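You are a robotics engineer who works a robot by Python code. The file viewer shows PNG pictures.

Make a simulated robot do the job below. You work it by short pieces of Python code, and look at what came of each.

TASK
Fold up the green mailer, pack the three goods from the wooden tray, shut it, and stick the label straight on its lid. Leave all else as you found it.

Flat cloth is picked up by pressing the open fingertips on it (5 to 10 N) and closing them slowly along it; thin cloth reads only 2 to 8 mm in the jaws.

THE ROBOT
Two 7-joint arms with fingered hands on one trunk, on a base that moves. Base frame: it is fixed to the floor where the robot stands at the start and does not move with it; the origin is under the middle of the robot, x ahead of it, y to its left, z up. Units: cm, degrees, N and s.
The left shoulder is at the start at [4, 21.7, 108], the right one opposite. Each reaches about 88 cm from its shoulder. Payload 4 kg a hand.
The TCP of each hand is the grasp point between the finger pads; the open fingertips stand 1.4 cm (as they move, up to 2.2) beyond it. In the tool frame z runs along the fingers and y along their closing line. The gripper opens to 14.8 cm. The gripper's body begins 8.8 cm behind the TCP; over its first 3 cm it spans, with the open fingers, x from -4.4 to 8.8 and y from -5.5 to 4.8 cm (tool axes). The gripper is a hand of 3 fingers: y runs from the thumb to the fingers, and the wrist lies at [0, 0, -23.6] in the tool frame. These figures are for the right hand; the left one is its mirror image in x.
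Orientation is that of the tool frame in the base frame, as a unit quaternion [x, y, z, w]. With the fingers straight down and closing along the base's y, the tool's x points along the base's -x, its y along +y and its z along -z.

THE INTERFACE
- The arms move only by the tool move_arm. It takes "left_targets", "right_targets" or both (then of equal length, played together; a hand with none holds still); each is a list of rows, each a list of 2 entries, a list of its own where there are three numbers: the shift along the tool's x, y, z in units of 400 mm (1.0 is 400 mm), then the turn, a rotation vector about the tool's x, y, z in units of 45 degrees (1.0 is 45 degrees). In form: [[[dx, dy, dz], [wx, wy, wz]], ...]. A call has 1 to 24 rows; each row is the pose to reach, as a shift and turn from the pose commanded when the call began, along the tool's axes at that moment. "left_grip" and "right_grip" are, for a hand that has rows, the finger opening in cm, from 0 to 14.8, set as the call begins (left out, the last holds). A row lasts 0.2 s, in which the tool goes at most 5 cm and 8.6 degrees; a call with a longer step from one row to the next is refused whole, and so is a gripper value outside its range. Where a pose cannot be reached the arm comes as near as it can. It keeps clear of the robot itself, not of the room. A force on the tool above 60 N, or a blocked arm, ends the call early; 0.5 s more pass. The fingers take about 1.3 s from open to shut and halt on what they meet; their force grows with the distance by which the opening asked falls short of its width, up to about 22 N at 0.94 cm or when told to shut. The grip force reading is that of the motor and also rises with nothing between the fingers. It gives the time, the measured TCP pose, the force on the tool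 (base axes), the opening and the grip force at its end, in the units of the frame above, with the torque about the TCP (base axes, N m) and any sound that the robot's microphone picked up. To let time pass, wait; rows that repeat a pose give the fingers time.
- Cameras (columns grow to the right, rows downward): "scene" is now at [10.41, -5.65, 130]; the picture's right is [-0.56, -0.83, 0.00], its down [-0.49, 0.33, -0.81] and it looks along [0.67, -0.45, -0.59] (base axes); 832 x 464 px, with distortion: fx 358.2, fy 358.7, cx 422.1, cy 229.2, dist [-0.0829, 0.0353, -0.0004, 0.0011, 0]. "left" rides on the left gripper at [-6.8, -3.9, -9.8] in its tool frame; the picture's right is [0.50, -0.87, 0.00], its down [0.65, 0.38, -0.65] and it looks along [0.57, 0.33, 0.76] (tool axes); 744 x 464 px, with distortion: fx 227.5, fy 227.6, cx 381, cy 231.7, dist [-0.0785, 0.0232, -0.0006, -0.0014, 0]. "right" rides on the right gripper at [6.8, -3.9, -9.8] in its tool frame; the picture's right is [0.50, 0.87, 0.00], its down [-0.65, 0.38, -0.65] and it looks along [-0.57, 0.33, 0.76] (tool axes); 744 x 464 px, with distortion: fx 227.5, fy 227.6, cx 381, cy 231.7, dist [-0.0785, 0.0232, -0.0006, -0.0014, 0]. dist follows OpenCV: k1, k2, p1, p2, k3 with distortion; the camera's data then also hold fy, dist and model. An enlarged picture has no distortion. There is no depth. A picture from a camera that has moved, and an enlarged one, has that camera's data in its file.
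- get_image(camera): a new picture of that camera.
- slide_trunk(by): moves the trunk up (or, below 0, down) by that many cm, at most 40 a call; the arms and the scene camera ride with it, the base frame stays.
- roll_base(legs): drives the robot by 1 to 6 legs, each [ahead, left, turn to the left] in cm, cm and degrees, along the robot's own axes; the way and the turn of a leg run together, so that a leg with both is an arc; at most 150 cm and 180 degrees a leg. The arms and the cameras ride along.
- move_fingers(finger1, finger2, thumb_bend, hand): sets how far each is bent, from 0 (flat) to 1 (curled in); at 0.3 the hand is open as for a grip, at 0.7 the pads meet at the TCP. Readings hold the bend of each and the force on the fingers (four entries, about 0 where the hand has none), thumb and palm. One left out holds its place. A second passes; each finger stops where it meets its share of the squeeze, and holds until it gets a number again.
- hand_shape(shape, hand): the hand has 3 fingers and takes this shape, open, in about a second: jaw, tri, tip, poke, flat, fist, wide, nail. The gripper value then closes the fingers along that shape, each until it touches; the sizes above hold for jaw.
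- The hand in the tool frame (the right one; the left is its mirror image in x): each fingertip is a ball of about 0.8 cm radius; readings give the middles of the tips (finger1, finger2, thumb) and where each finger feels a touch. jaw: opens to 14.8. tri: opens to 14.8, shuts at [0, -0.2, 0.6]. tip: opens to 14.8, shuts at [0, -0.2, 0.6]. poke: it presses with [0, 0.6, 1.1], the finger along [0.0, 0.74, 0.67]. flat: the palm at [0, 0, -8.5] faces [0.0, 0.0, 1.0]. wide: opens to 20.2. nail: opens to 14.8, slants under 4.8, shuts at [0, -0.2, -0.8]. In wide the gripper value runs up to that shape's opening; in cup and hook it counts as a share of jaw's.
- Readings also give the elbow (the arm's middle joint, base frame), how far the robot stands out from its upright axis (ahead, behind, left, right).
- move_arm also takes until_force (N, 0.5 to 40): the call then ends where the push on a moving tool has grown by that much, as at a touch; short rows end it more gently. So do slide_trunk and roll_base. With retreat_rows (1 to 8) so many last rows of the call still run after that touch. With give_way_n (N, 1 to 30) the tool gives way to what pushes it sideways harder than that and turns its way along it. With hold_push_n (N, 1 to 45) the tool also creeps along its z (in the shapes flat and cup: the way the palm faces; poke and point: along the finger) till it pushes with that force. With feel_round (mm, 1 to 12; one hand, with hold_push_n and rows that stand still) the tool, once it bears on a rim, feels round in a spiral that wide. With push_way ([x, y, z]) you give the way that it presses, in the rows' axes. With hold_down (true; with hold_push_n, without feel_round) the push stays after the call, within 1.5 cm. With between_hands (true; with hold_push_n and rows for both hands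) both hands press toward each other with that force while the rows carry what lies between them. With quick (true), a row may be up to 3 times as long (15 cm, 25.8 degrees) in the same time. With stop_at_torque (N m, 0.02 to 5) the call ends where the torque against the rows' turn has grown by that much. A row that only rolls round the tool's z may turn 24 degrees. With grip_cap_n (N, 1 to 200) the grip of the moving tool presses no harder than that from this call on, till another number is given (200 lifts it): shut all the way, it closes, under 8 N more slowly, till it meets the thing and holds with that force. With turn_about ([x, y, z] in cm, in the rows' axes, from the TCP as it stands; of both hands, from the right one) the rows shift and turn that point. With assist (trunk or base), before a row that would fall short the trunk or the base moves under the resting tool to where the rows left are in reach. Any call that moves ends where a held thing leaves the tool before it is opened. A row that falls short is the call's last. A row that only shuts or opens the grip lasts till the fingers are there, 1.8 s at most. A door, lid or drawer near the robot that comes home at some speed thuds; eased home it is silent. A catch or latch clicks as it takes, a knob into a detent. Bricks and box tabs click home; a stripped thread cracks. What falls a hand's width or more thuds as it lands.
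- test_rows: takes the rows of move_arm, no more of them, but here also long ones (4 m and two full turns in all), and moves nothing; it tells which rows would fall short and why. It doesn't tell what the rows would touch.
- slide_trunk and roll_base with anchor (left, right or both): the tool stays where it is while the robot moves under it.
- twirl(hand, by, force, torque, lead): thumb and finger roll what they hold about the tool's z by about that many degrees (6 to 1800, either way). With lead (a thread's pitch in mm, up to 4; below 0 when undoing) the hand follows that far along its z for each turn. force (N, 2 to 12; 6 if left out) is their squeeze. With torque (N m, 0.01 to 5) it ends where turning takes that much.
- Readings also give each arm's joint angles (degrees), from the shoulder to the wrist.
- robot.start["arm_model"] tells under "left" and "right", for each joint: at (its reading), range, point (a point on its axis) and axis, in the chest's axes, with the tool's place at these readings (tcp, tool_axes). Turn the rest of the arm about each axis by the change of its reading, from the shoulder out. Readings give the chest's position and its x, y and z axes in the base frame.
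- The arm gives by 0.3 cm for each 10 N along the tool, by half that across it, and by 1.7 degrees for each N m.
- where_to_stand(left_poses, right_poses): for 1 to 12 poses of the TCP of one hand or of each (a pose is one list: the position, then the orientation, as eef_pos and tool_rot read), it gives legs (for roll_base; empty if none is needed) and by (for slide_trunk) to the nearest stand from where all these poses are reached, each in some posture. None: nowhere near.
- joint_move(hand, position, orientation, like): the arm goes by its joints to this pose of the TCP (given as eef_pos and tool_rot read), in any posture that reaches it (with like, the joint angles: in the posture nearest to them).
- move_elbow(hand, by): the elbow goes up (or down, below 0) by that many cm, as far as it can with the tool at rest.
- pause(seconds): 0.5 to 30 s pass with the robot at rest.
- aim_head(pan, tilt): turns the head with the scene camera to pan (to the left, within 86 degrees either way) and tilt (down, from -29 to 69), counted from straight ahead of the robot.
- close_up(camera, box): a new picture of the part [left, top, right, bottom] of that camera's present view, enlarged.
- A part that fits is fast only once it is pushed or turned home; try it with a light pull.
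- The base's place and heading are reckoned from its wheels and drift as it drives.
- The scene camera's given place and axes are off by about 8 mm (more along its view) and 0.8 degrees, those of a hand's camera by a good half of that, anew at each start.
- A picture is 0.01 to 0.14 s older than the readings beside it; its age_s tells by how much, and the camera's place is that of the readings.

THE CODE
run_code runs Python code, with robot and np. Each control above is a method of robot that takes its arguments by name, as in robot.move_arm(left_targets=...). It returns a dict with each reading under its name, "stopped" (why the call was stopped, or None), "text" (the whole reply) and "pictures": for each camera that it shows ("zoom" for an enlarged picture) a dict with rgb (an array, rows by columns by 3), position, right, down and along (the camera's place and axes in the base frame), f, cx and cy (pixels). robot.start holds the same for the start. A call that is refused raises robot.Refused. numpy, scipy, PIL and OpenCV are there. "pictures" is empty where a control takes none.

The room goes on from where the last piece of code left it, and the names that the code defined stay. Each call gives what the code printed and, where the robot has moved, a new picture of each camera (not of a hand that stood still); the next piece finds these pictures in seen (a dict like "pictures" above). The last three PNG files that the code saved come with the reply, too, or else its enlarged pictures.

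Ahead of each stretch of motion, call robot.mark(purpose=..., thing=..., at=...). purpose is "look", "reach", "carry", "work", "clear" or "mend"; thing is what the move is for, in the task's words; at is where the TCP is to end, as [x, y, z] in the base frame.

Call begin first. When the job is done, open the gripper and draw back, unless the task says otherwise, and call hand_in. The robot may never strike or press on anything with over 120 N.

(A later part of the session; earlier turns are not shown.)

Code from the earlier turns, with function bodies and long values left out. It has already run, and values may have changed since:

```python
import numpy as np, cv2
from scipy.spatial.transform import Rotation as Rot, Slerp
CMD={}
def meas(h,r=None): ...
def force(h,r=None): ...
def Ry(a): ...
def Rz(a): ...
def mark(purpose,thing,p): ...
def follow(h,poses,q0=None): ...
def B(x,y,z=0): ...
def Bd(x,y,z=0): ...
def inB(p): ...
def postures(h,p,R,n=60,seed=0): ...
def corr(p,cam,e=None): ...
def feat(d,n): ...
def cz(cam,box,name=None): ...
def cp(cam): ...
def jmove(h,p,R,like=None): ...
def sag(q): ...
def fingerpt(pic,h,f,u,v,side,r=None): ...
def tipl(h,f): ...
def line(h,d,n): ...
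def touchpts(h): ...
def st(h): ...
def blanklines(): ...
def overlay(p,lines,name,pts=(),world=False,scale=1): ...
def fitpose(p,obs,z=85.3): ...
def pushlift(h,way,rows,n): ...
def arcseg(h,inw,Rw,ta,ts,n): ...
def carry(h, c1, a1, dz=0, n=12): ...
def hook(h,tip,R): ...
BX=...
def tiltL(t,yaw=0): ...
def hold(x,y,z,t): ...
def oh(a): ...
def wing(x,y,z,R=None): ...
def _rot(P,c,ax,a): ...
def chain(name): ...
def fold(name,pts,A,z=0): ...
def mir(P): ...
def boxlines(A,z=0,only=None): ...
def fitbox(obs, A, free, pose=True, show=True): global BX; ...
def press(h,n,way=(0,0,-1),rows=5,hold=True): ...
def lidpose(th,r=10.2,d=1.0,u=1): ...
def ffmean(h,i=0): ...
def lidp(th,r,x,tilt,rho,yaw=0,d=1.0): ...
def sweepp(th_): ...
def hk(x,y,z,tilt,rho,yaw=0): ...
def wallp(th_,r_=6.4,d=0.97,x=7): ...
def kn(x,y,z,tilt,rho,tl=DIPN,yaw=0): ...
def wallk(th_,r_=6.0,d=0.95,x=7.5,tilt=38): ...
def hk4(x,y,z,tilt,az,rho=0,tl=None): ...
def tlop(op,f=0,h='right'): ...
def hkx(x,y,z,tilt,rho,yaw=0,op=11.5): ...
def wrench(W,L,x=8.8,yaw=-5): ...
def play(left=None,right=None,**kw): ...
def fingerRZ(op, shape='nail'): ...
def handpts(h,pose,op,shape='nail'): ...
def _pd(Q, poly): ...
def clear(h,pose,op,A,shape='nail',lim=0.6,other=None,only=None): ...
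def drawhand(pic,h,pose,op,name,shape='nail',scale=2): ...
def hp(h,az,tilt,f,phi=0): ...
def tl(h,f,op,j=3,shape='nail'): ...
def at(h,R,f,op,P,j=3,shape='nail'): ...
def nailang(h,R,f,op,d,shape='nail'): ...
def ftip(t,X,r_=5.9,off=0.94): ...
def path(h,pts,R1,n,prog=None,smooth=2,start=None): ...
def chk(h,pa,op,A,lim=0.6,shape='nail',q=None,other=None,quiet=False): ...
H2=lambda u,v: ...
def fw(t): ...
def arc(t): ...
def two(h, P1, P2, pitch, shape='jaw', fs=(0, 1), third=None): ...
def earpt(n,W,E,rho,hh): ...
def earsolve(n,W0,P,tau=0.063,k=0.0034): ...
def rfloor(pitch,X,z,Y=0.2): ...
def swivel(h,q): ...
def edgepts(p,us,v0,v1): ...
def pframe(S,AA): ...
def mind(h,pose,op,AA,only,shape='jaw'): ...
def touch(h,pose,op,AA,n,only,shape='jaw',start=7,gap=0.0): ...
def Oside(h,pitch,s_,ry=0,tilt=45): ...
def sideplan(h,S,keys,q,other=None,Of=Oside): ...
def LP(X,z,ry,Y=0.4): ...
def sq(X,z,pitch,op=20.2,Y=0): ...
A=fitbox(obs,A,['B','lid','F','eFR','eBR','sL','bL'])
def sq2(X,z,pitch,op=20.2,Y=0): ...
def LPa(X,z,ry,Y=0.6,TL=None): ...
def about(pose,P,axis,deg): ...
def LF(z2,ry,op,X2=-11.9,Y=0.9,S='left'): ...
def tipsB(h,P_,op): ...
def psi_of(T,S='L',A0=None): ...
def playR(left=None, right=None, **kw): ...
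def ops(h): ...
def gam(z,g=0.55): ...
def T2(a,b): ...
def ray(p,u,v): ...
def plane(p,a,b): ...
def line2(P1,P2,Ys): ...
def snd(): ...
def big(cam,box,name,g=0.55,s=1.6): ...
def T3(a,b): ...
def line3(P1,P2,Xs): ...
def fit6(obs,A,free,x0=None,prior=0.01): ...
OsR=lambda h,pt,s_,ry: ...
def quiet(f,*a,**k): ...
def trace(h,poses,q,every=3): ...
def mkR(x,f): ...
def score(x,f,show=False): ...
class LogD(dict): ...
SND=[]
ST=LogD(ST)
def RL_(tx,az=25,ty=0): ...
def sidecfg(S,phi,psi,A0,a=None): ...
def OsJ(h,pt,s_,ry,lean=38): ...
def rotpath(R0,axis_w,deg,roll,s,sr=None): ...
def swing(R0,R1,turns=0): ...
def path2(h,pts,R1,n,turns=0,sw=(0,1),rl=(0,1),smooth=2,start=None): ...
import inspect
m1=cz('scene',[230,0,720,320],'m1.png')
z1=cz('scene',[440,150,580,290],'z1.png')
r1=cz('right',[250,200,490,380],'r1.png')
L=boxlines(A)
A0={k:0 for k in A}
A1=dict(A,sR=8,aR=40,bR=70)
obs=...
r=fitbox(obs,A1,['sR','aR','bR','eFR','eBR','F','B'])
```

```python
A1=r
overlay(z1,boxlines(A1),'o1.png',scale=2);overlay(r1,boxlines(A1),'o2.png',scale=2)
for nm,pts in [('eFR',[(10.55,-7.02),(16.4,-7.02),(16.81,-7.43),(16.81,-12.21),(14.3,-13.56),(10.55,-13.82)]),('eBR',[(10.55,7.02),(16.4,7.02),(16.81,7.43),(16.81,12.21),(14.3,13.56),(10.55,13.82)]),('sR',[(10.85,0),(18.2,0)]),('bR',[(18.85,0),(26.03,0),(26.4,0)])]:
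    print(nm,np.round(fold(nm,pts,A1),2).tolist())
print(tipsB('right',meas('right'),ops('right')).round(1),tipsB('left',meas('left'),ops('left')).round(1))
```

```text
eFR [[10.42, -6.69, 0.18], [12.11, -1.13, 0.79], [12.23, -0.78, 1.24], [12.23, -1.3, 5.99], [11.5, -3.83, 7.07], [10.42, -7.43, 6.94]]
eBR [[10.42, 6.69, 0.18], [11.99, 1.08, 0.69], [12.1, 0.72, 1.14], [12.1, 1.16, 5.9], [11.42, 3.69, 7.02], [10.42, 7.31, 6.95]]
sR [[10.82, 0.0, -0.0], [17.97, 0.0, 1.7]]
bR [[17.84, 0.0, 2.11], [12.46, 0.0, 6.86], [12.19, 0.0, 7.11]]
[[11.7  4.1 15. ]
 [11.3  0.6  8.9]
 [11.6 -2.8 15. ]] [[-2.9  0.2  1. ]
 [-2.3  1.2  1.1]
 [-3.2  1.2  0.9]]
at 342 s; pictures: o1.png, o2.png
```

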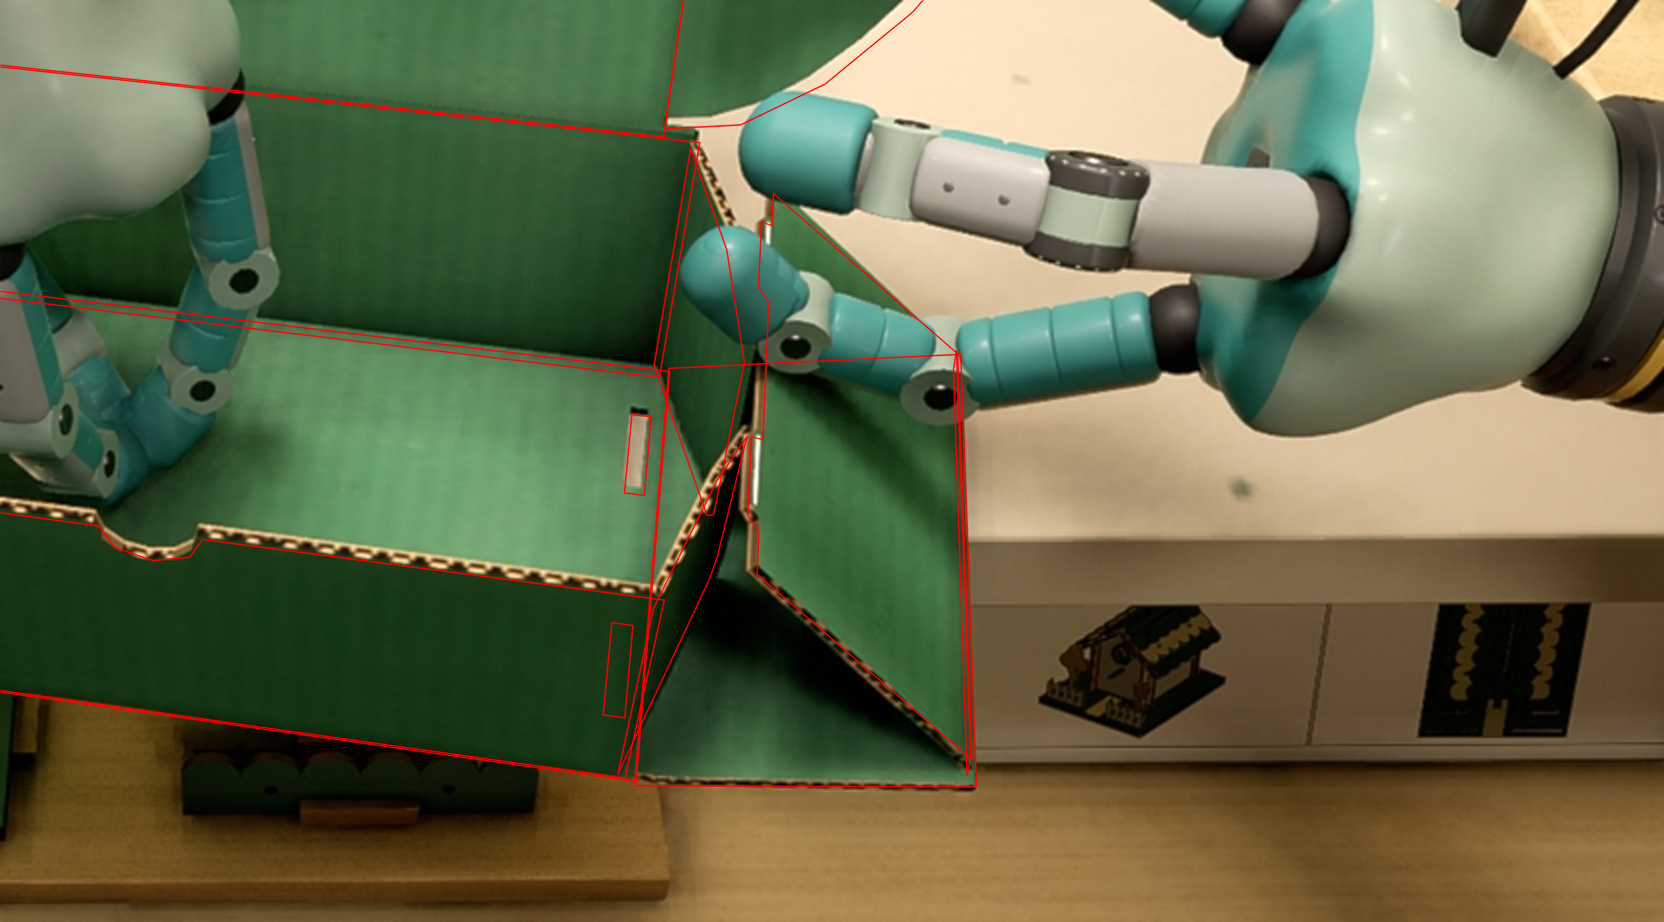

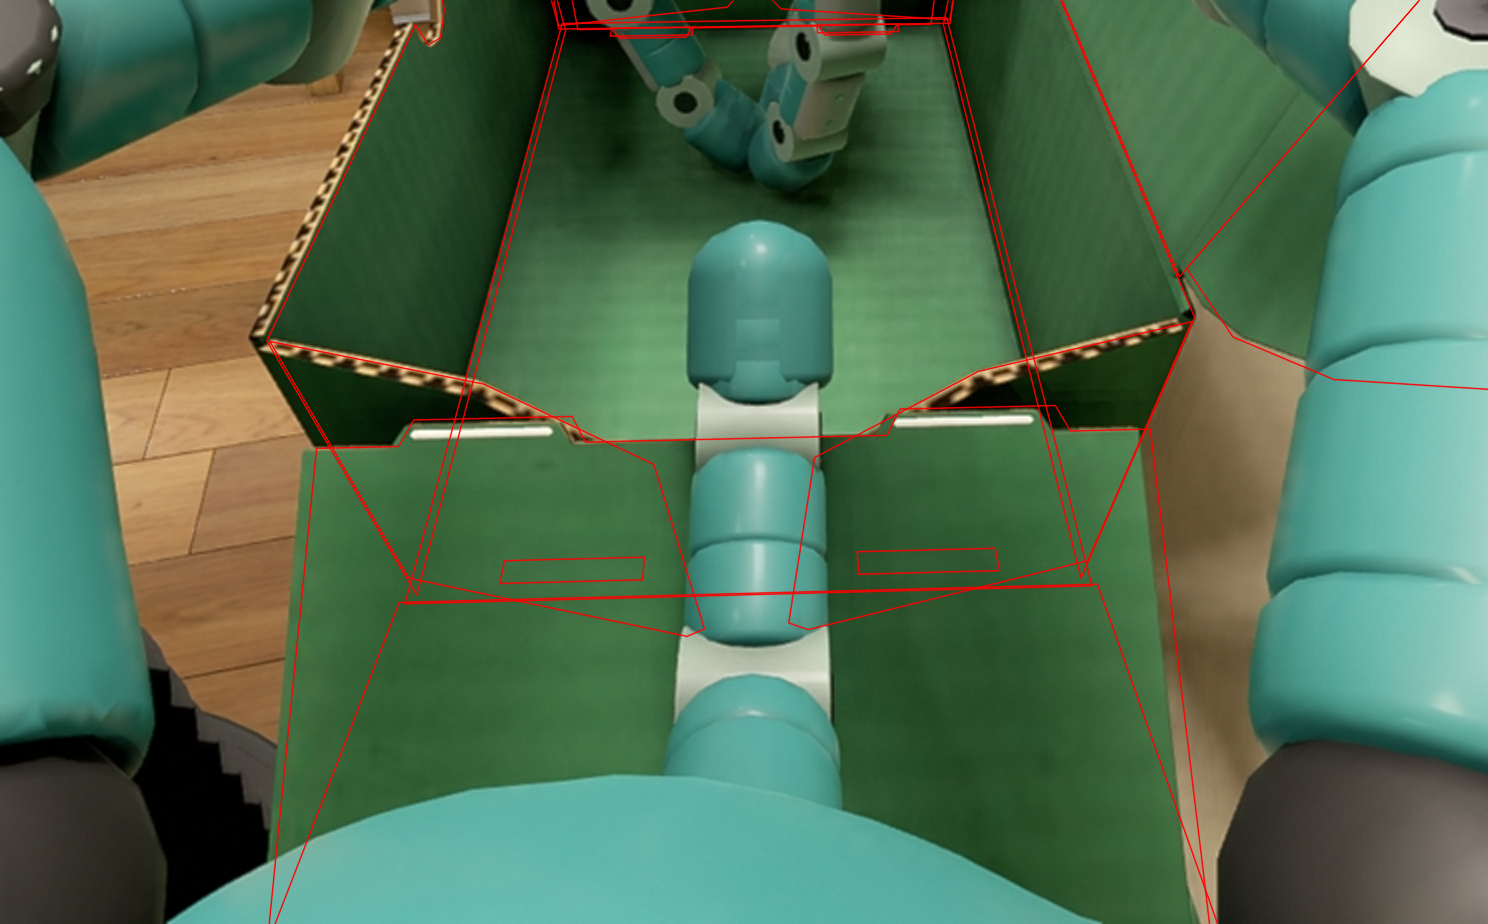

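```python
A=dict(A1)
def cfg(phi,psi,**k):
    a=min(psi*0.5,60) if psi<150 else psi-90
    return dict(A,sR=phi,aR=a,bR=psi-a,**k)
def Ryaw(pt,yaw): return Rot.from_rotvec([0,0,np.radians(-yaw)]).as_matrix()@hp('right',0,90-pt,1)
R0=Ryaw(2,12);print((R0[:,2]@Rz(BX['a'])).round(2), inB(CMD['right'][0]).round(1),(CMD['right'][1][:,2]@Rz(BX['a'])).round(2))
P1=path('right',[B(15.5,-0.2,10.0),B(18.7,-1,7.3),B(21.7,-2,5.2),B(23.3,-2.8,2.0),B(22.6,-3.2,-1.2),B(20,-3.0,-2.0),B(17.8,-2.8,-1.8)],R0,11,smooth=1)
q=np.array(ST['r']['right_joint angles']);
for opseq in ([4.5,2,0]+[0]*8,[6.4,5,3,1]+[0]*7):
  psi=125;qq=q.copy()
  for P_,o in zip(P1,opseq):
    while mind('right',P_,o,cfg(10,psi),['bR'],'jaw')[0]<0 and psi<170: psi+=2
    while psi>20 and mind('right',P_,o,cfg(10,psi-2),['bR'],'jaw')[0]>0: psi-=2
    qq,e=follow('right',[P_],qq)
    print(inB(P_[0]).round(1),o,psi,mind('right',P_,o,cfg(10,psi),['bR'],'jaw'),clear('right',P_,o,cfg(10,psi),'jaw',1.5),round(e,2),qq.round())
```

```text
[-0.98  0.21 -0.03] [12.2  0.4 13.1] [-1.    0.03  0.05]
[13.4  0.2 12. ] 4.5 125 (0.16, 'f2>bR', (0.16, 'dist', 'out')) {'f2>bR': (0.16, 'dist', 'out')} 0.0 [  30.   50.  -26.  110.  -61.   54. -138.]
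[14.9 -0.1 10.6] 2 117 (0.12, 'f2>bR', (0.12, 'dist', 'out')) {'f2>bR': (0.12, 'dist', 'out')} 0.0 [  26.   51.  -24.  110.  -59.   55. -142.]
[16.7 -0.5  9. ] 0 109 (0.23, 'f2>bR', (0.23, 'tip', 'out')) {'f1>bR': (0.97, 'tip', 'out'), 'f2>bR': (0.23, 'tip', 'out'), 'f3>bR': (0.91, 'tip', 'out')} 0.0 [  22.   53.  -21.  109.  -58.   56. -145.]
[18.7 -1.   7.4] 0 97 (0.13, 'f2>bR', (0.13, 'tip', 'out')) {'f1>bR': (0.56, 'tip', 'out'), 'f2>bR': (0.13, 'tip', 'out'), 'f3>bR': (0.44, 'tip', 'out')} 0.0 [  17.   55.  -18.  109.  -56.   57. -149.]
[20.5 -1.6  5.9] 0 77 (0.15, 'f3>bR', (0.15, 'tip', 'out')) {'f1>bR': (0.3, 'tip', 'out'), 'f2>bR': (0.28, 'tip', 'out'), 'f3>bR': (0.15, 'tip', 'out')} 0.0 [  12.   56.  -15.  108.  -55.   59. -153.]
[22.1 -2.2  4.1] 0 51 (0.06, 'f3>bR', (0.06, 'tip', 'out')) {'f1>bR': (0.22, 'tip', 'out'), 'f2>bR': (0.72, 'tip', 'out'), 'f3>bR': (0.06, 'tip', 'out')} 0.0 [   7.   56.  -12.  108.  -54.   60. -158.]
[22.9 -2.7  1.9] 0 23 (0.14, 'f3>bR', (0.14, 'dist', 'out')) {'f1>bR': (0.3, 'tip', 'out'), 'f2>bR': (1.25, 'tip', 'out'), 'f3>bR': (0.14, 'dist', 'out')} 0.0 [   3.   56.  -11.  107.  -54.   60. -161.]
[22.4 -3.  -0.2] 0 19 (1.37, 'f3>bR', (1.37, 'dist', 'out')) {'f3>bR': (1.37, 'dist', 'out')} 0.0 [   2.   55.  -12.  106.  -55.   59. -163.]
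[20.9 -3.  -1.5] 0 19 (1.7, 'f3>bR', (1.7, 'dist', 'out')) {} 0.0 [   2.   53.  -14.  107.  -57.   55. -161.]
[19.1 -2.9 -1.8] 0 19 (1.18, 'f3>bR', (1.18, 'dist', 'out')) {'f3>sR': (1.29, 'dist', 'out'), 'f3>aR': (1.18, 'dist', 'out'), 'f3>bR': (1.18, 'dist', 'out')} 0.0 [   3.   52.  -16.  109.  -59.   51. -158.]
[17.8 -2.8 -1.8] 0 19 (0.64, 'f3>bR', (0.64, 'mid', 'out')) {'f1>sR': (0.98, 'dist', 'out'), 'f3>sR': (0.6, 'mid', 'out'), 'f1>aR': (0.97, 'dist', 'out'), 'f3>aR': (0.6, 'mid', 'out'), 'f1>bR': (0.99, 'mid', 'out'), 'f3>bR': (0.64, 'mid', 'out')} 0.0 [   5.   51.  -18.  110.  -60.   48. -155.]
[13.4  0.2 12. ] 6.4 129 (0.04, 'f2>bR', (0.04, 'dist', 'out')) {'f2>eFR': (1.33, 'dist', 'out'), 'f2>eBR': (1.18, 'dist', 'out'), 'f2>bR': (0.04, 'dist', 'out')} 0.0 [  30.   50.  -26.  110.  -61.   54. -138.]
[14.9 -0.1 10.6] 5 125 (0.07, 'f2>bR', (0.07, 'dist', 'out')) {'f2>bR': (0.07, 'dist', 'out')} 0.0 [  26.   51.  -24.  110.  -59.   55. -142.]
[16.7 -0.5  9. ] 3 115 (0.05, 'f2>bR', (0.05, 'tip', 'out')) {'f2>bR': (0.05, 'tip', 'out')} 0.0 [  22.   53.  -21.  109.  -58.   56. -145.]
[18.7 -1.   7.4] 1 99 (0.13, 'f2>bR', (0.13, 'tip', 'out')) {'f1>bR': (0.9, 'tip', 'out'), 'f2>bR': (0.13, 'tip', 'out'), 'f3>bR': (0.71, 'tip', 'out')} 0.0 [  17.   55.  -18.  109.  -56.   57. -149.]
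[20.5 -1.6  5.9] 0 77 (0.15, 'f3>bR', (0.15, 'tip', 'out')) {'f1>bR': (0.3, 'tip', 'out'), 'f2>bR': (0.28, 'tip', 'out'), 'f3>bR': (0.15, 'tip', 'out')} 0.0 [  12.   56.  -15.  108.  -55.   59. -153.]
[22.1 -2.2  4.1] 0 51 (0.06, 'f3>bR', (0.06, 'tip', 'out')) {'f1>bR': (0.22, 'tip', 'out'), 'f2>bR': (0.72, 'tip', 'out'), 'f3>bR': (0.06, 'tip', 'out')} 0.0 [   7.   56.  -12.  108.  -54.   60. -158.]
[22.9 -2.7  1.9] 0 23 (0.14, 'f3>bR', (0.14, 'dist', 'out')) {'f1>bR': (0.3, 'tip', 'out'), 'f2>bR': (1.25, 'tip', 'out'), 'f3>bR': (0.14, 'dist', 'out')} 0.0 [   3.   56.  -11.  107.  -54.   60. -161.]
[22.4 -3.  -0.2] 0 19 (1.37, 'f3>bR', (1.37, 'dist', 'out')) {'f3>bR': (1.37, 'dist', 'out')} 0.0 [   2.   55.  -12.  106.  -55.   59. -163.]
[20.9 -3.  -1.5] 0 19 (1.7, 'f3>bR', (1.7, 'dist', 'out')) {} 0.0 [   2.   53.  -14.  107.  -57.   55. -161.]
[19.1 -2.9 -1.8] 0 19 (1.18, 'f3>bR', (1.18, 'dist', 'out')) {'f3>sR': (1.29, 'dist', 'out'), 'f3>aR': (1.18, 'dist', 'out'), 'f3>bR': (1.18, 'dist', 'out')} 0.0 [   3.   52.  -16.  109.  -59.   51. -158.]
[17.8 -2.8 -1.8] 0 19 (0.64, 'f3>bR', (0.64, 'mid', 'out')) {'f1>sR': (0.98, 'dist', 'out'), 'f3>sR': (0.6, 'mid', 'out'), 'f1>aR': (0.97, 'dist', 'out'), 'f3>aR': (0.6, 'mid', 'out'), 'f1>bR': (0.99, 'mid', 'out'), 'f3>bR': (0.64, 'mid', 'out')} 0.0 [   5.   51.  -18.  110.  -60.   48. -155.]
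at 342 s; pictures: none, as the robot has not moved
```

```python
mark('mend','right side wall of the green mailer',P1[-1][0])
playR(right=P1,rg=0)
print(ST['r']['stopped'],force('right'),force('left'))
print(tipsB('right',meas('right'),ops('right')).round(1))
z1=cz('scene',[440,170,600,300],'z1.png')
```

```text
None [16.96 -7.01 11.7 ] [-4.04 -1.08 14.3 ]
[[18.1 -1.1 -0.5]
 [17.9 -2.6 -2.7]
 [17.4 -4.6 -0.2]]
at 345 s; pictures: scene, right, left, z1.png
```

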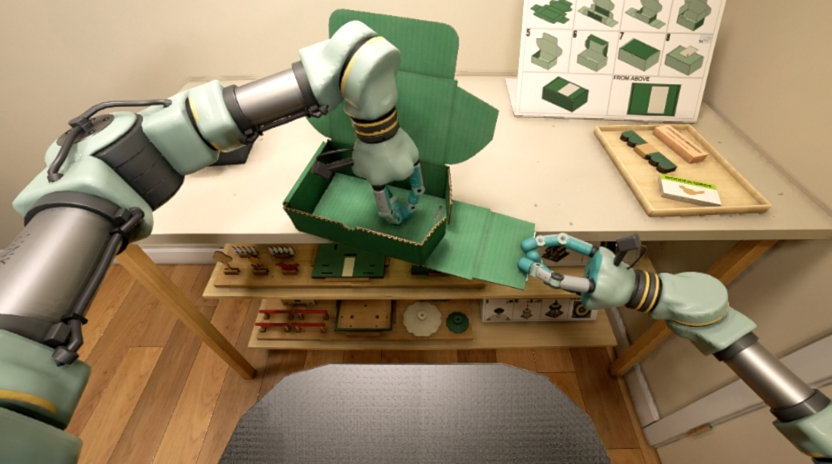

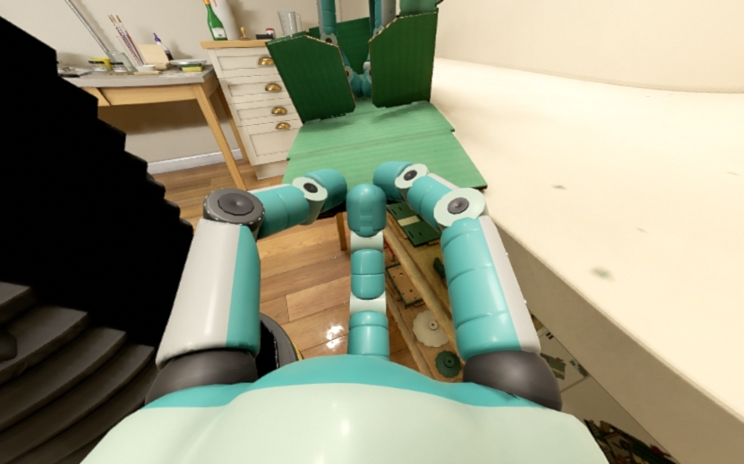

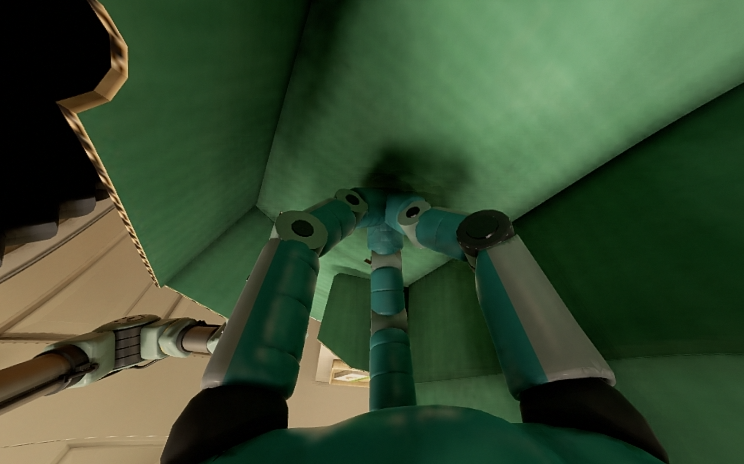

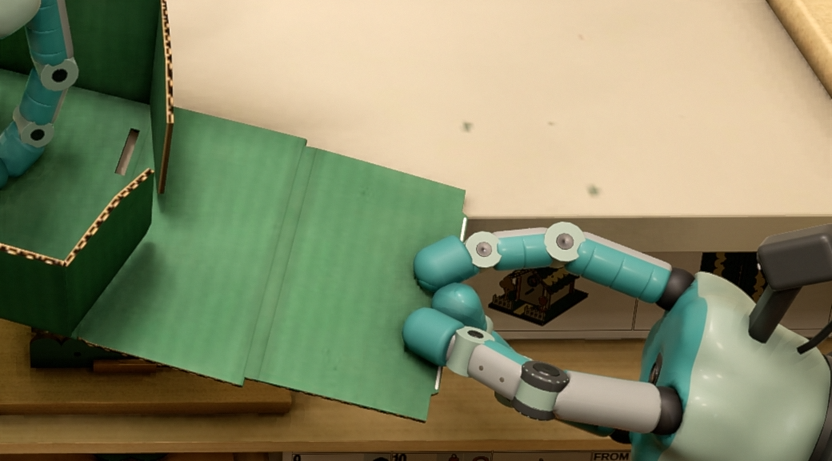

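```python
print(ST['r']['text'])
m1=cz('scene',[230,0,720,320],'m1.png')
r1=cz('right',[230,0,530,220],'r1.png')
l1=big('scene',[270,120,470,280],'l1.png',0.7,2)
```

```text
t: 344.8
left_eef_pos: [52.82, -53.38, 87.21]
left_tool_rot: [0.94, -0.333, 0.022, 0.065]
left_ft_force: [-1.5, 3.9, 14.3]
left_still pressing with: 14
left_moment: [0.03, -0.08, 0.03]
left_opening: 0.0
left_gripper_force: 22.0
left_shape: wide
left_bend: [0.7, 0.71, 0.7]
left_finger forces: [0.0, 0.0, 0.1, 0.0, 0.0, 0.0]
left_fingertips: [[-0.56, 0.49, 0.61], [0.48, 0.45, 0.62], [0.02, -0.4, 0.5]]
left_joint angles: [85.5, 19.7, -78.2, 91.3, -128.1, 114.0, 78.5]
left_elbow: [38.54, -26.39, 105.96]
right_eef_pos: [47.7, -74.39, 83.92]
right_tool_rot: [0.662, 0.268, 0.432, -0.551]
right_ft_force: [-5.2, -17.6, 11.7]
right_moment: [0.22, -0.1, -0.04]
right_opening: 1.45
right_gripper_force: 0.3
right_shape: wide
right_bend: [0.65, 0.8, 0.62]
right_finger forces: [7.8, 13.8, 0.0, 0.1, 0.8, 0.0]
right_fingertips: [[1.71, -0.04, 0.81], [0.96, -0.85, -0.48], [-0.03, -2.37, 0.55]]
right_touch: [[1.27, 0.4, 0.94], [0.49, -0.47, 0.01], [-0.63, -1.94, 0.67]]
right_joint angles: [4.6, 51.3, -17.9, 110.1, -58.5, 48.3, -156.1]
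right_elbow: [16.38, -109.86, 85.07]
right joints allow a turn about the tool's z of: [360.0, -20.0]
trunk travel left (down, up): [-24.9, 25.7]
robot x, y, heading: [2.73, -61.9, 5.7]
stands out: [57.0, 27.6, 37.8, 57.9]
chest position: [2.62, -61.74, 107.97]
chest axes: [[0.9947, 0.1028, -0.0001], [-0.1028, 0.9947, 0.0027], [0.0004, -0.0026, 1.0]]
head pan, tilt: [0.0, 47.9]
at 345 s; pictures: m1.png, r1.png, l1.png
```

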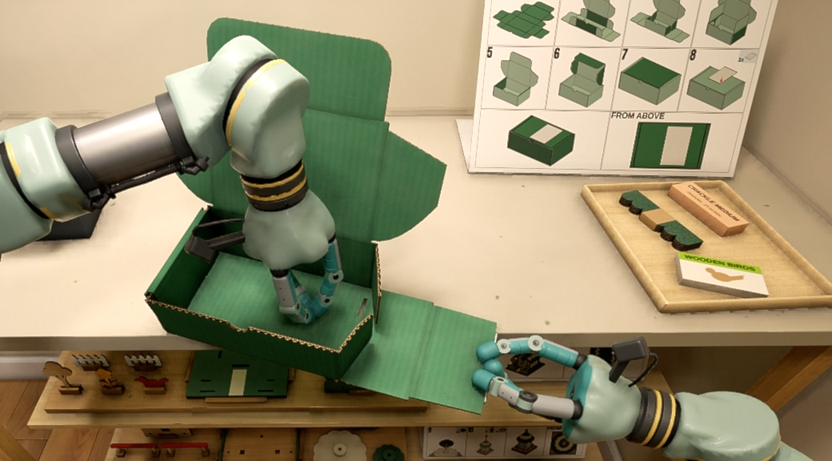

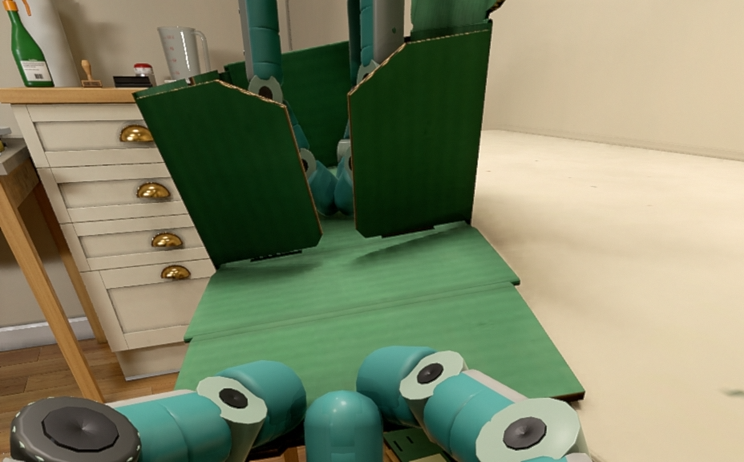

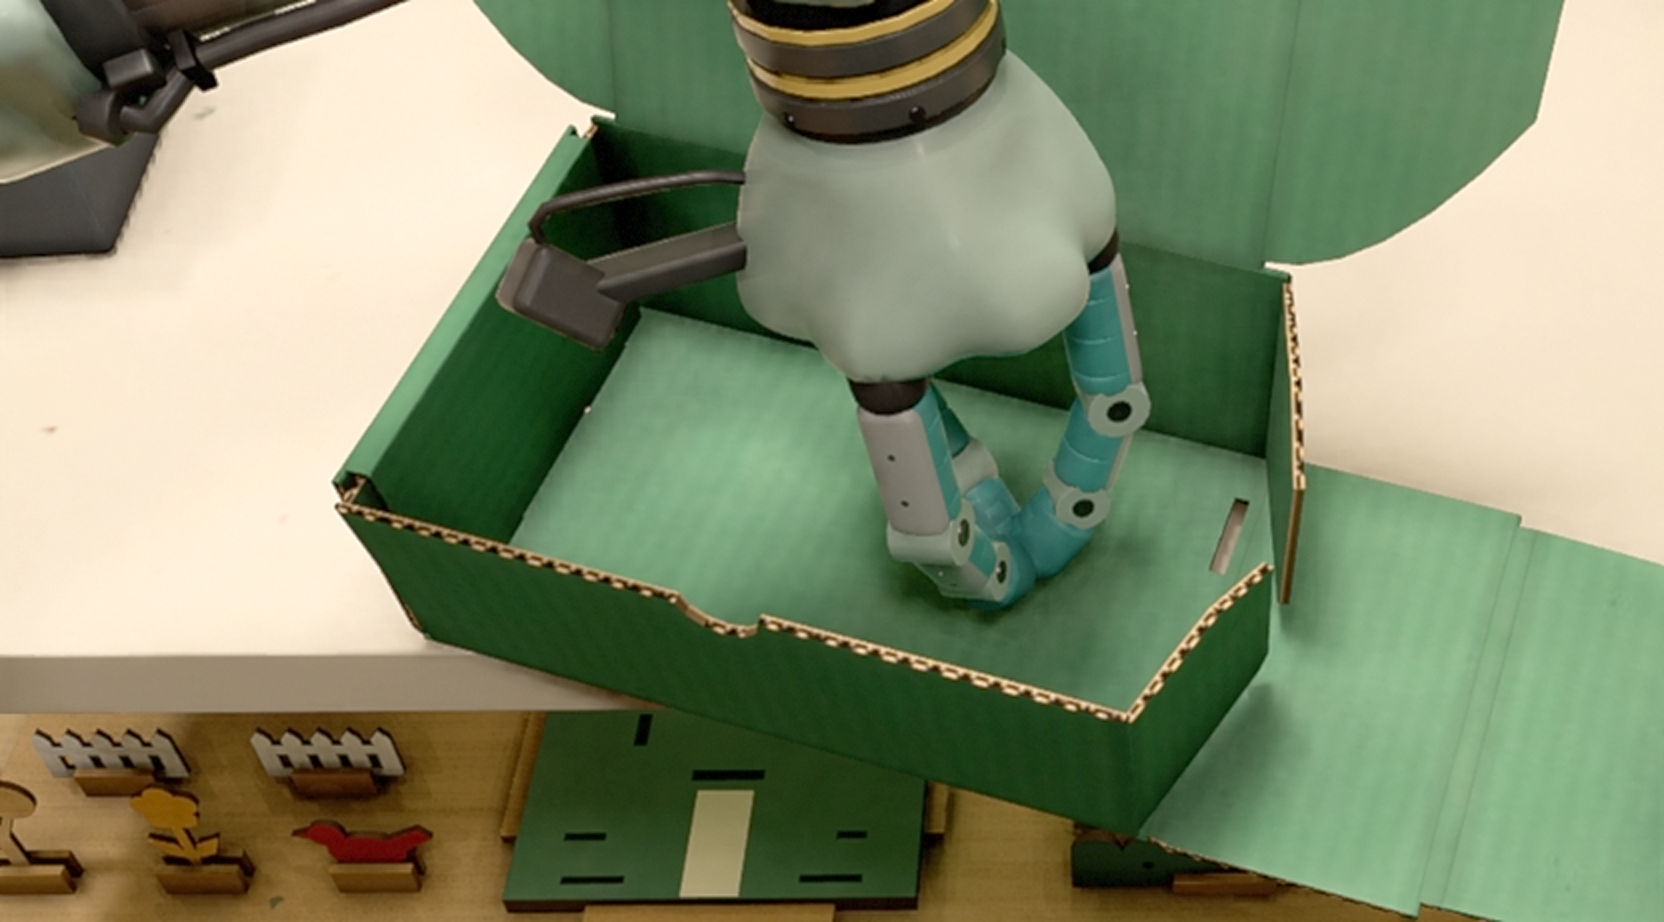

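```python
h2=lambda u,v:((u+.5)/2-.5,(v+.5)/2-.5)
A1=dict(A,sR=0,aR=0,bR=0)
obs=[(l1,'F',(10.6,-14.02),h2(1131,717)),(l1,'B',(10.6,14.1),h2(1288,274)),(l1,'F',(-10.6,-14.02),h2(340,508)),(l1,'B',(-10.6,14.1),h2(596,119)),
(l1,'sR',(10.85,-6.82),h2(1142,836)),(l1,'sR',(18.25,6.82),h2(1520,514)),(l1,'base',(9.97,2.14),h2(1210,571)),(l1,'base',(10.47,4.94),h2(1249,500)),
(l1,'eFR',(16.81,-12.21),h2(1269,567)),(l1,'eBR',(16.81,12.21),h2(1299,489)),(l1,'eBR',(16.81,7.43),h2(1284,601)),
(z1,'sR',(18.25,-6.82),(242,383)),(z1,'bR',(26.03,-6.08),(427,419)),(z1,'bR',(26.03,6.08),(465,191)),
(r1,'F',(10.6,-14.02),(134,94)),(r1,'B',(10.6,14.1),(492,22)),(r1,'eFR',(16.4,-7.02),(318,246)),(r1,'eBR',(16.4,7.02),(365,238)),(r1,'sR',(18.25,6.82),(519,281)),(r1,'bR',(26.03,6.08),(584,393)),(r1,'sR',(18.25,-6.82),(184,339))]
BX['c']=np.array([-7,32,85.3]);BX['a']=-22
r=fitbox(obs,A1,['sR','aR','eFR','eBR','F','B']);A=dict(r)
print(tipsB('right',meas('right'),ops('right')).round(1),tipsB('left',meas('left'),ops('left')).round(1))
overlay(m1,boxlines(A),'o1.png',scale=2)
```

```text
pose [ -7.09  31.49 -17.94] {'sR': -1.1, 'aR': 2.6, 'eFR': 63.3, 'eBR': 70.7, 'F': 75.0, 'B': 86.8} res [0.62 0.49 0.42 1.28 0.32 0.72 0.32 0.63 0.4  0.23 0.33 0.37 0.66 0.24 1.75 2.46 1.   0.7  1.07 0.3  1.27]
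[[25.5  1.3 -0.5]
 [25.4 -0.1 -2.7]
 [25.2 -2.2 -0.2]] [[ 4.5 -0.2  1.3]
 [ 5.   0.9  1.4]
 [ 4.1  0.7  1.3]]
at 345 s; pictures: o1.png
```

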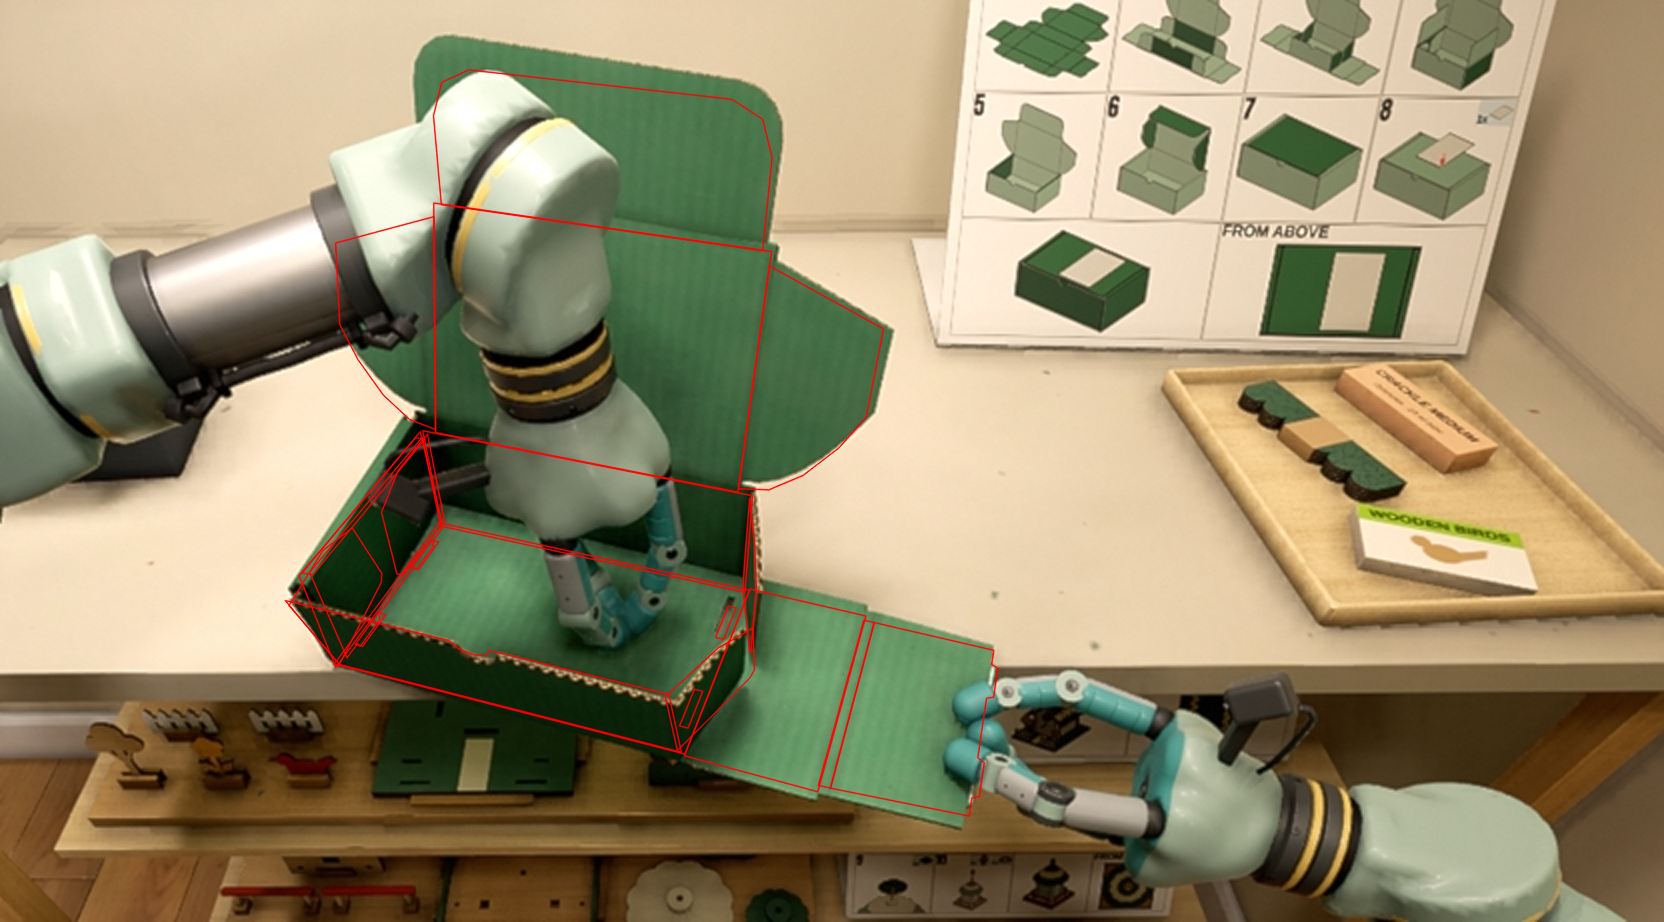

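```python
p0,Rr=CMD['right'];print(inB(p0).round(1),inB(meas('right')[0]).round(1))
P2=[(p0+Bd(*d),Rr) for d in [(0.8,0,1.0),(1.8,0,1.8),(3.2,0,1.9),(4.6,0,1.2),(5.2,0,0.6)]]
mark('mend','right side wall of the green mailer',P2[-1][0])
playR(right=P2)
print(ST['r']['stopped'],force('right'),force('left'),ST['r']['right_bend'])
m1=cz('scene',[230,0,720,320],'m1.png')
r1=cz('right',[230,0,530,220],'r1.png')
l1=big('scene',[270,120,550,300],'l1.png',0.7,2)
```

```text
[25.4 -0.4 -1.8] [26.  -0.2 -1.4]
None [ 0.1  -0.92 -0.9 ] [-3.52 -0.94 15.1 ] [0.7, 0.79, 0.7]
at 347 s; pictures: scene, right, left, m1.png, r1.png, l1.png
```

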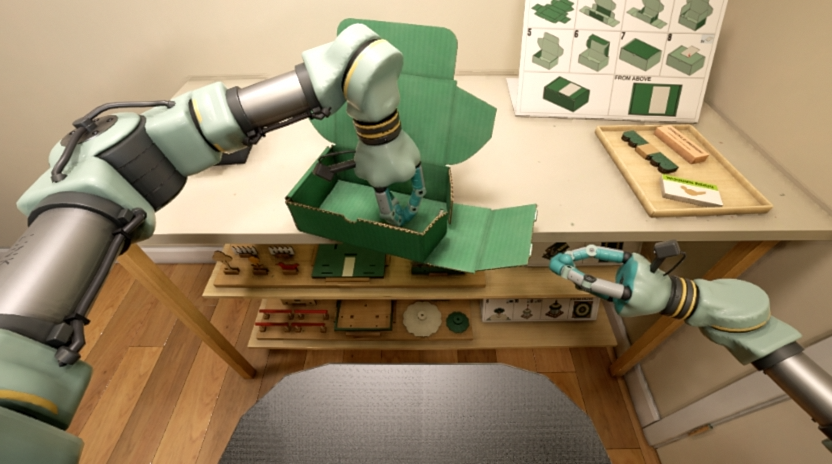

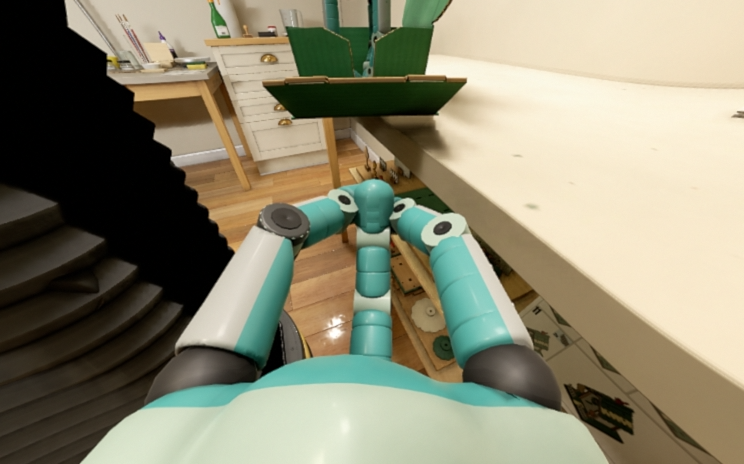

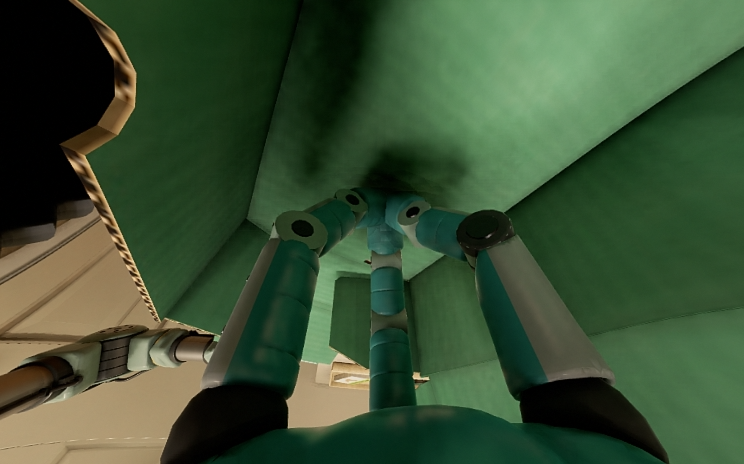

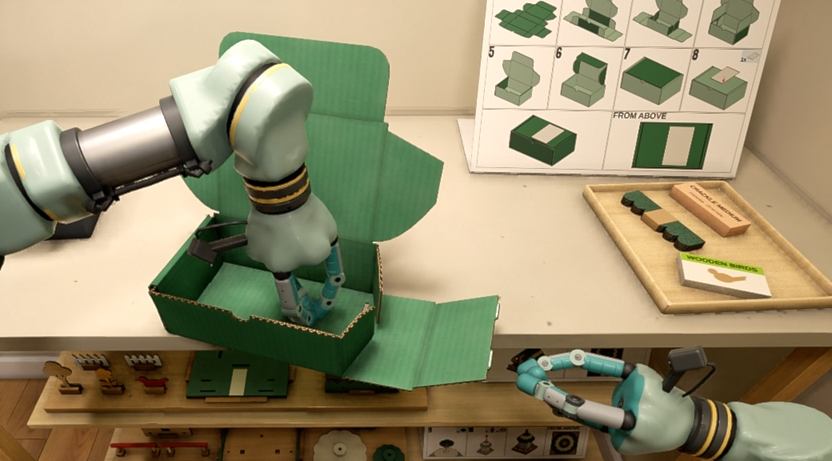

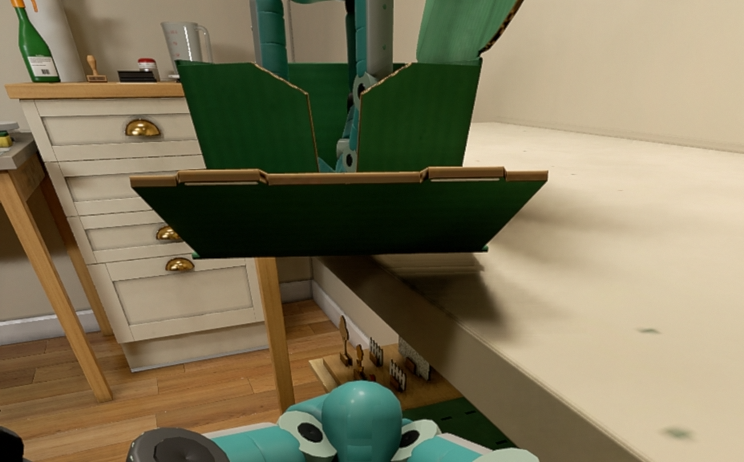

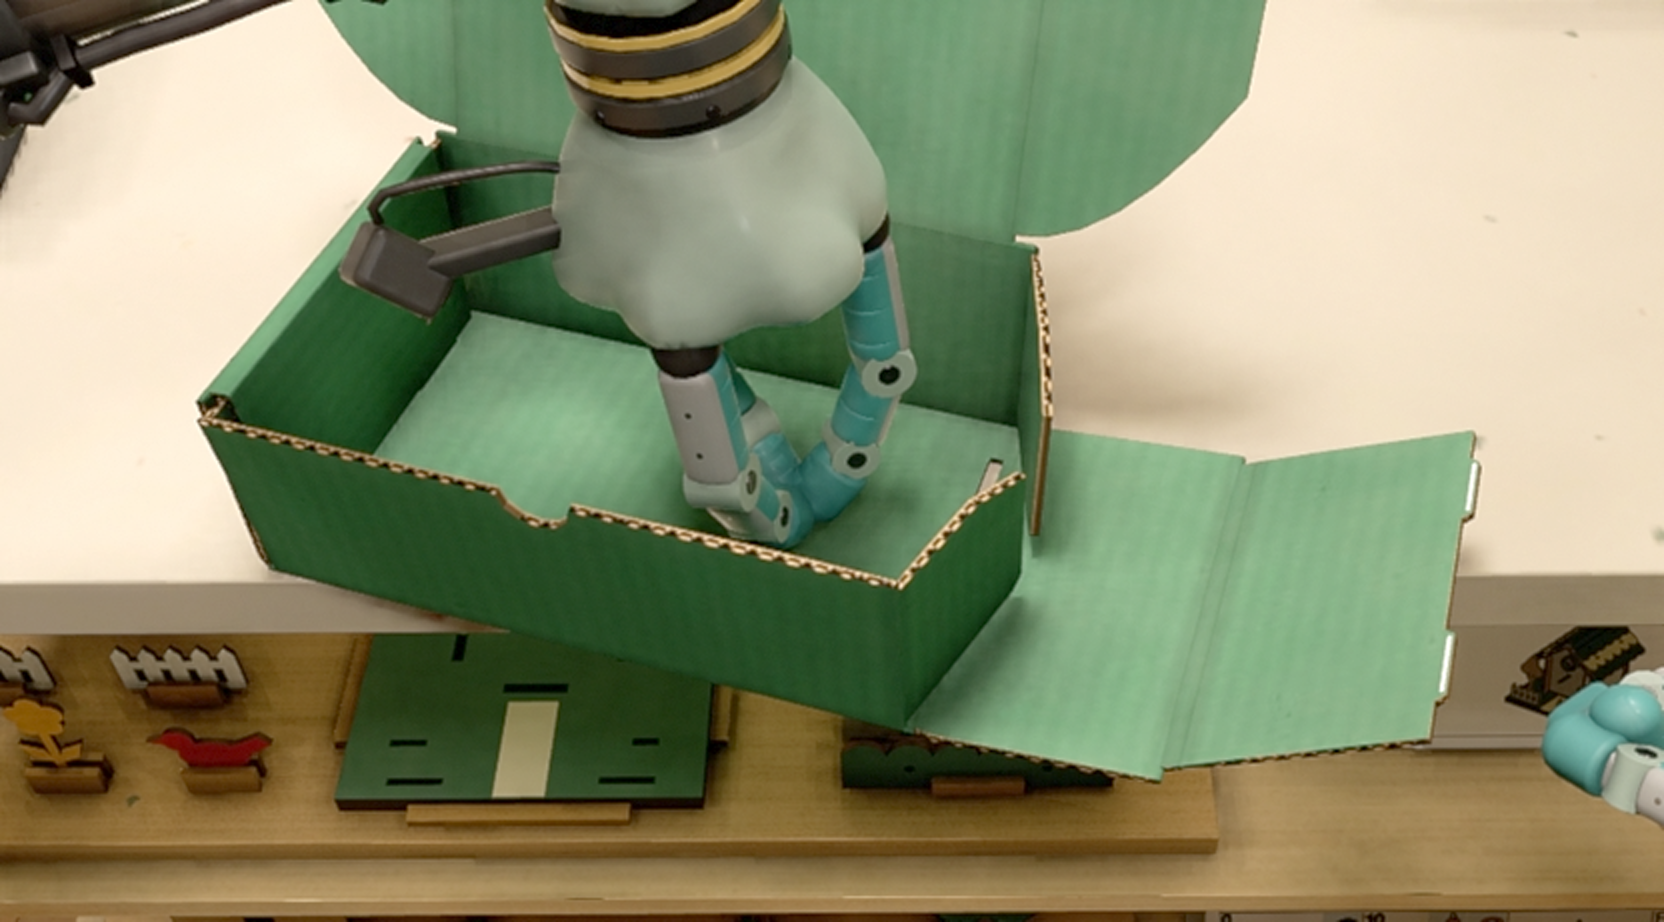

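```python
A1=dict(A,sR=8,aR=10,bR=15,F=85,B=87)
obs=[(l1,'F',(10.6,-14.02),h2(901,584)),(l1,'B',(10.6,14.1),h2(1036,250)),(l1,'F',(-10.6,-14.02),h2(204,421)),(l1,'B',(-10.6,14.1),h2(441,133)),
(l1,'sR',(10.85,-6.82),h2(910,729)),(l1,'sR',(18.25,6.82),h2(1244,457)),(l1,'base',(10.47,4.94),h2(1004,460)),(l1,'sR',(18.25,-6.82),h2(1161,777)),
(l1,'eFR',(16.81,-12.21),h2(1022,477)),(l1,'eBR',(16.81,12.21),h2(1048,417)),(l1,'eBR',(16.81,7.43),h2(1036,533)),
(l1,'bR',(26.03,-6.08),h2(1431,739)),(l1,'bR',(26.03,6.08),h2(1472,432)),
(r1,'F',(10.6,-14.02),(177,61)),(r1,'B',(10.6,14.1),(480,60)),(r1,'bR',(26.03,6.08),(547,171)),(r1,'bR',(26.03,-6.08),(131,178)),(r1,'eFR',(16.81,-12.21),(307,95)),(r1,'eBR',(16.81,12.21),(361,94))]
r=fitbox(obs,A1,['sR','aR','eFR','eBR','F','B']);A=dict(r)
print(tipsB('right',meas('right'),ops('right')).round(1),tipsB('left',meas('left'),ops('left')).round(1))
overlay(l1,boxlines(A),'o1.png',scale=2)
for nm,pts in [('eFR',[(10.55,-7.02),(16.4,-7.02),(16.81,-12.21)]),('eBR',[(10.55,7.02),(16.4,7.02),(16.81,12.21)]),('sR',[(10.85,0),(18.2,0)]),('bR',[(18.85,0),(26.03,0),(26.4,0)])]:
    print(nm,np.round(fold(nm,pts,A),2).tolist())
```

```text
pose [ -7.05  31.4  -18.14] {'sR': 7.8, 'aR': 6.4, 'eFR': 70.8, 'eBR': 70.8, 'F': 83.1, 'B': 84.4} res [0.35 0.23 0.23 0.19 0.29 0.05 0.25 0.24 0.23 0.25 0.34 0.23 0.28 0.35 0.39 0.32 0.18 0.16 0.44]
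[[29.8  0.8 -0.8]
 [29.8 -0.  -2.4]
 [29.7 -0.6 -0.9]] [[ 4.4 -0.1  0.9]
 [ 4.9  1.   1. ]
 [ 4.   0.8  0.8]]
eFR [[10.42, -6.69, 0.18], [12.34, -1.21, 0.85], [12.48, -1.45, 6.05]]
eBR [[10.42, 6.69, 0.18], [12.34, 1.19, 0.72], [12.48, 1.31, 5.93]]
sR [[10.83, 0.0, -0.0], [18.11, 0.0, 1.0]]
bR [[18.69, 0.0, 1.14], [24.96, 0.0, 4.64], [25.28, 0.0, 4.82]]
at 347 s; pictures: o1.png
```

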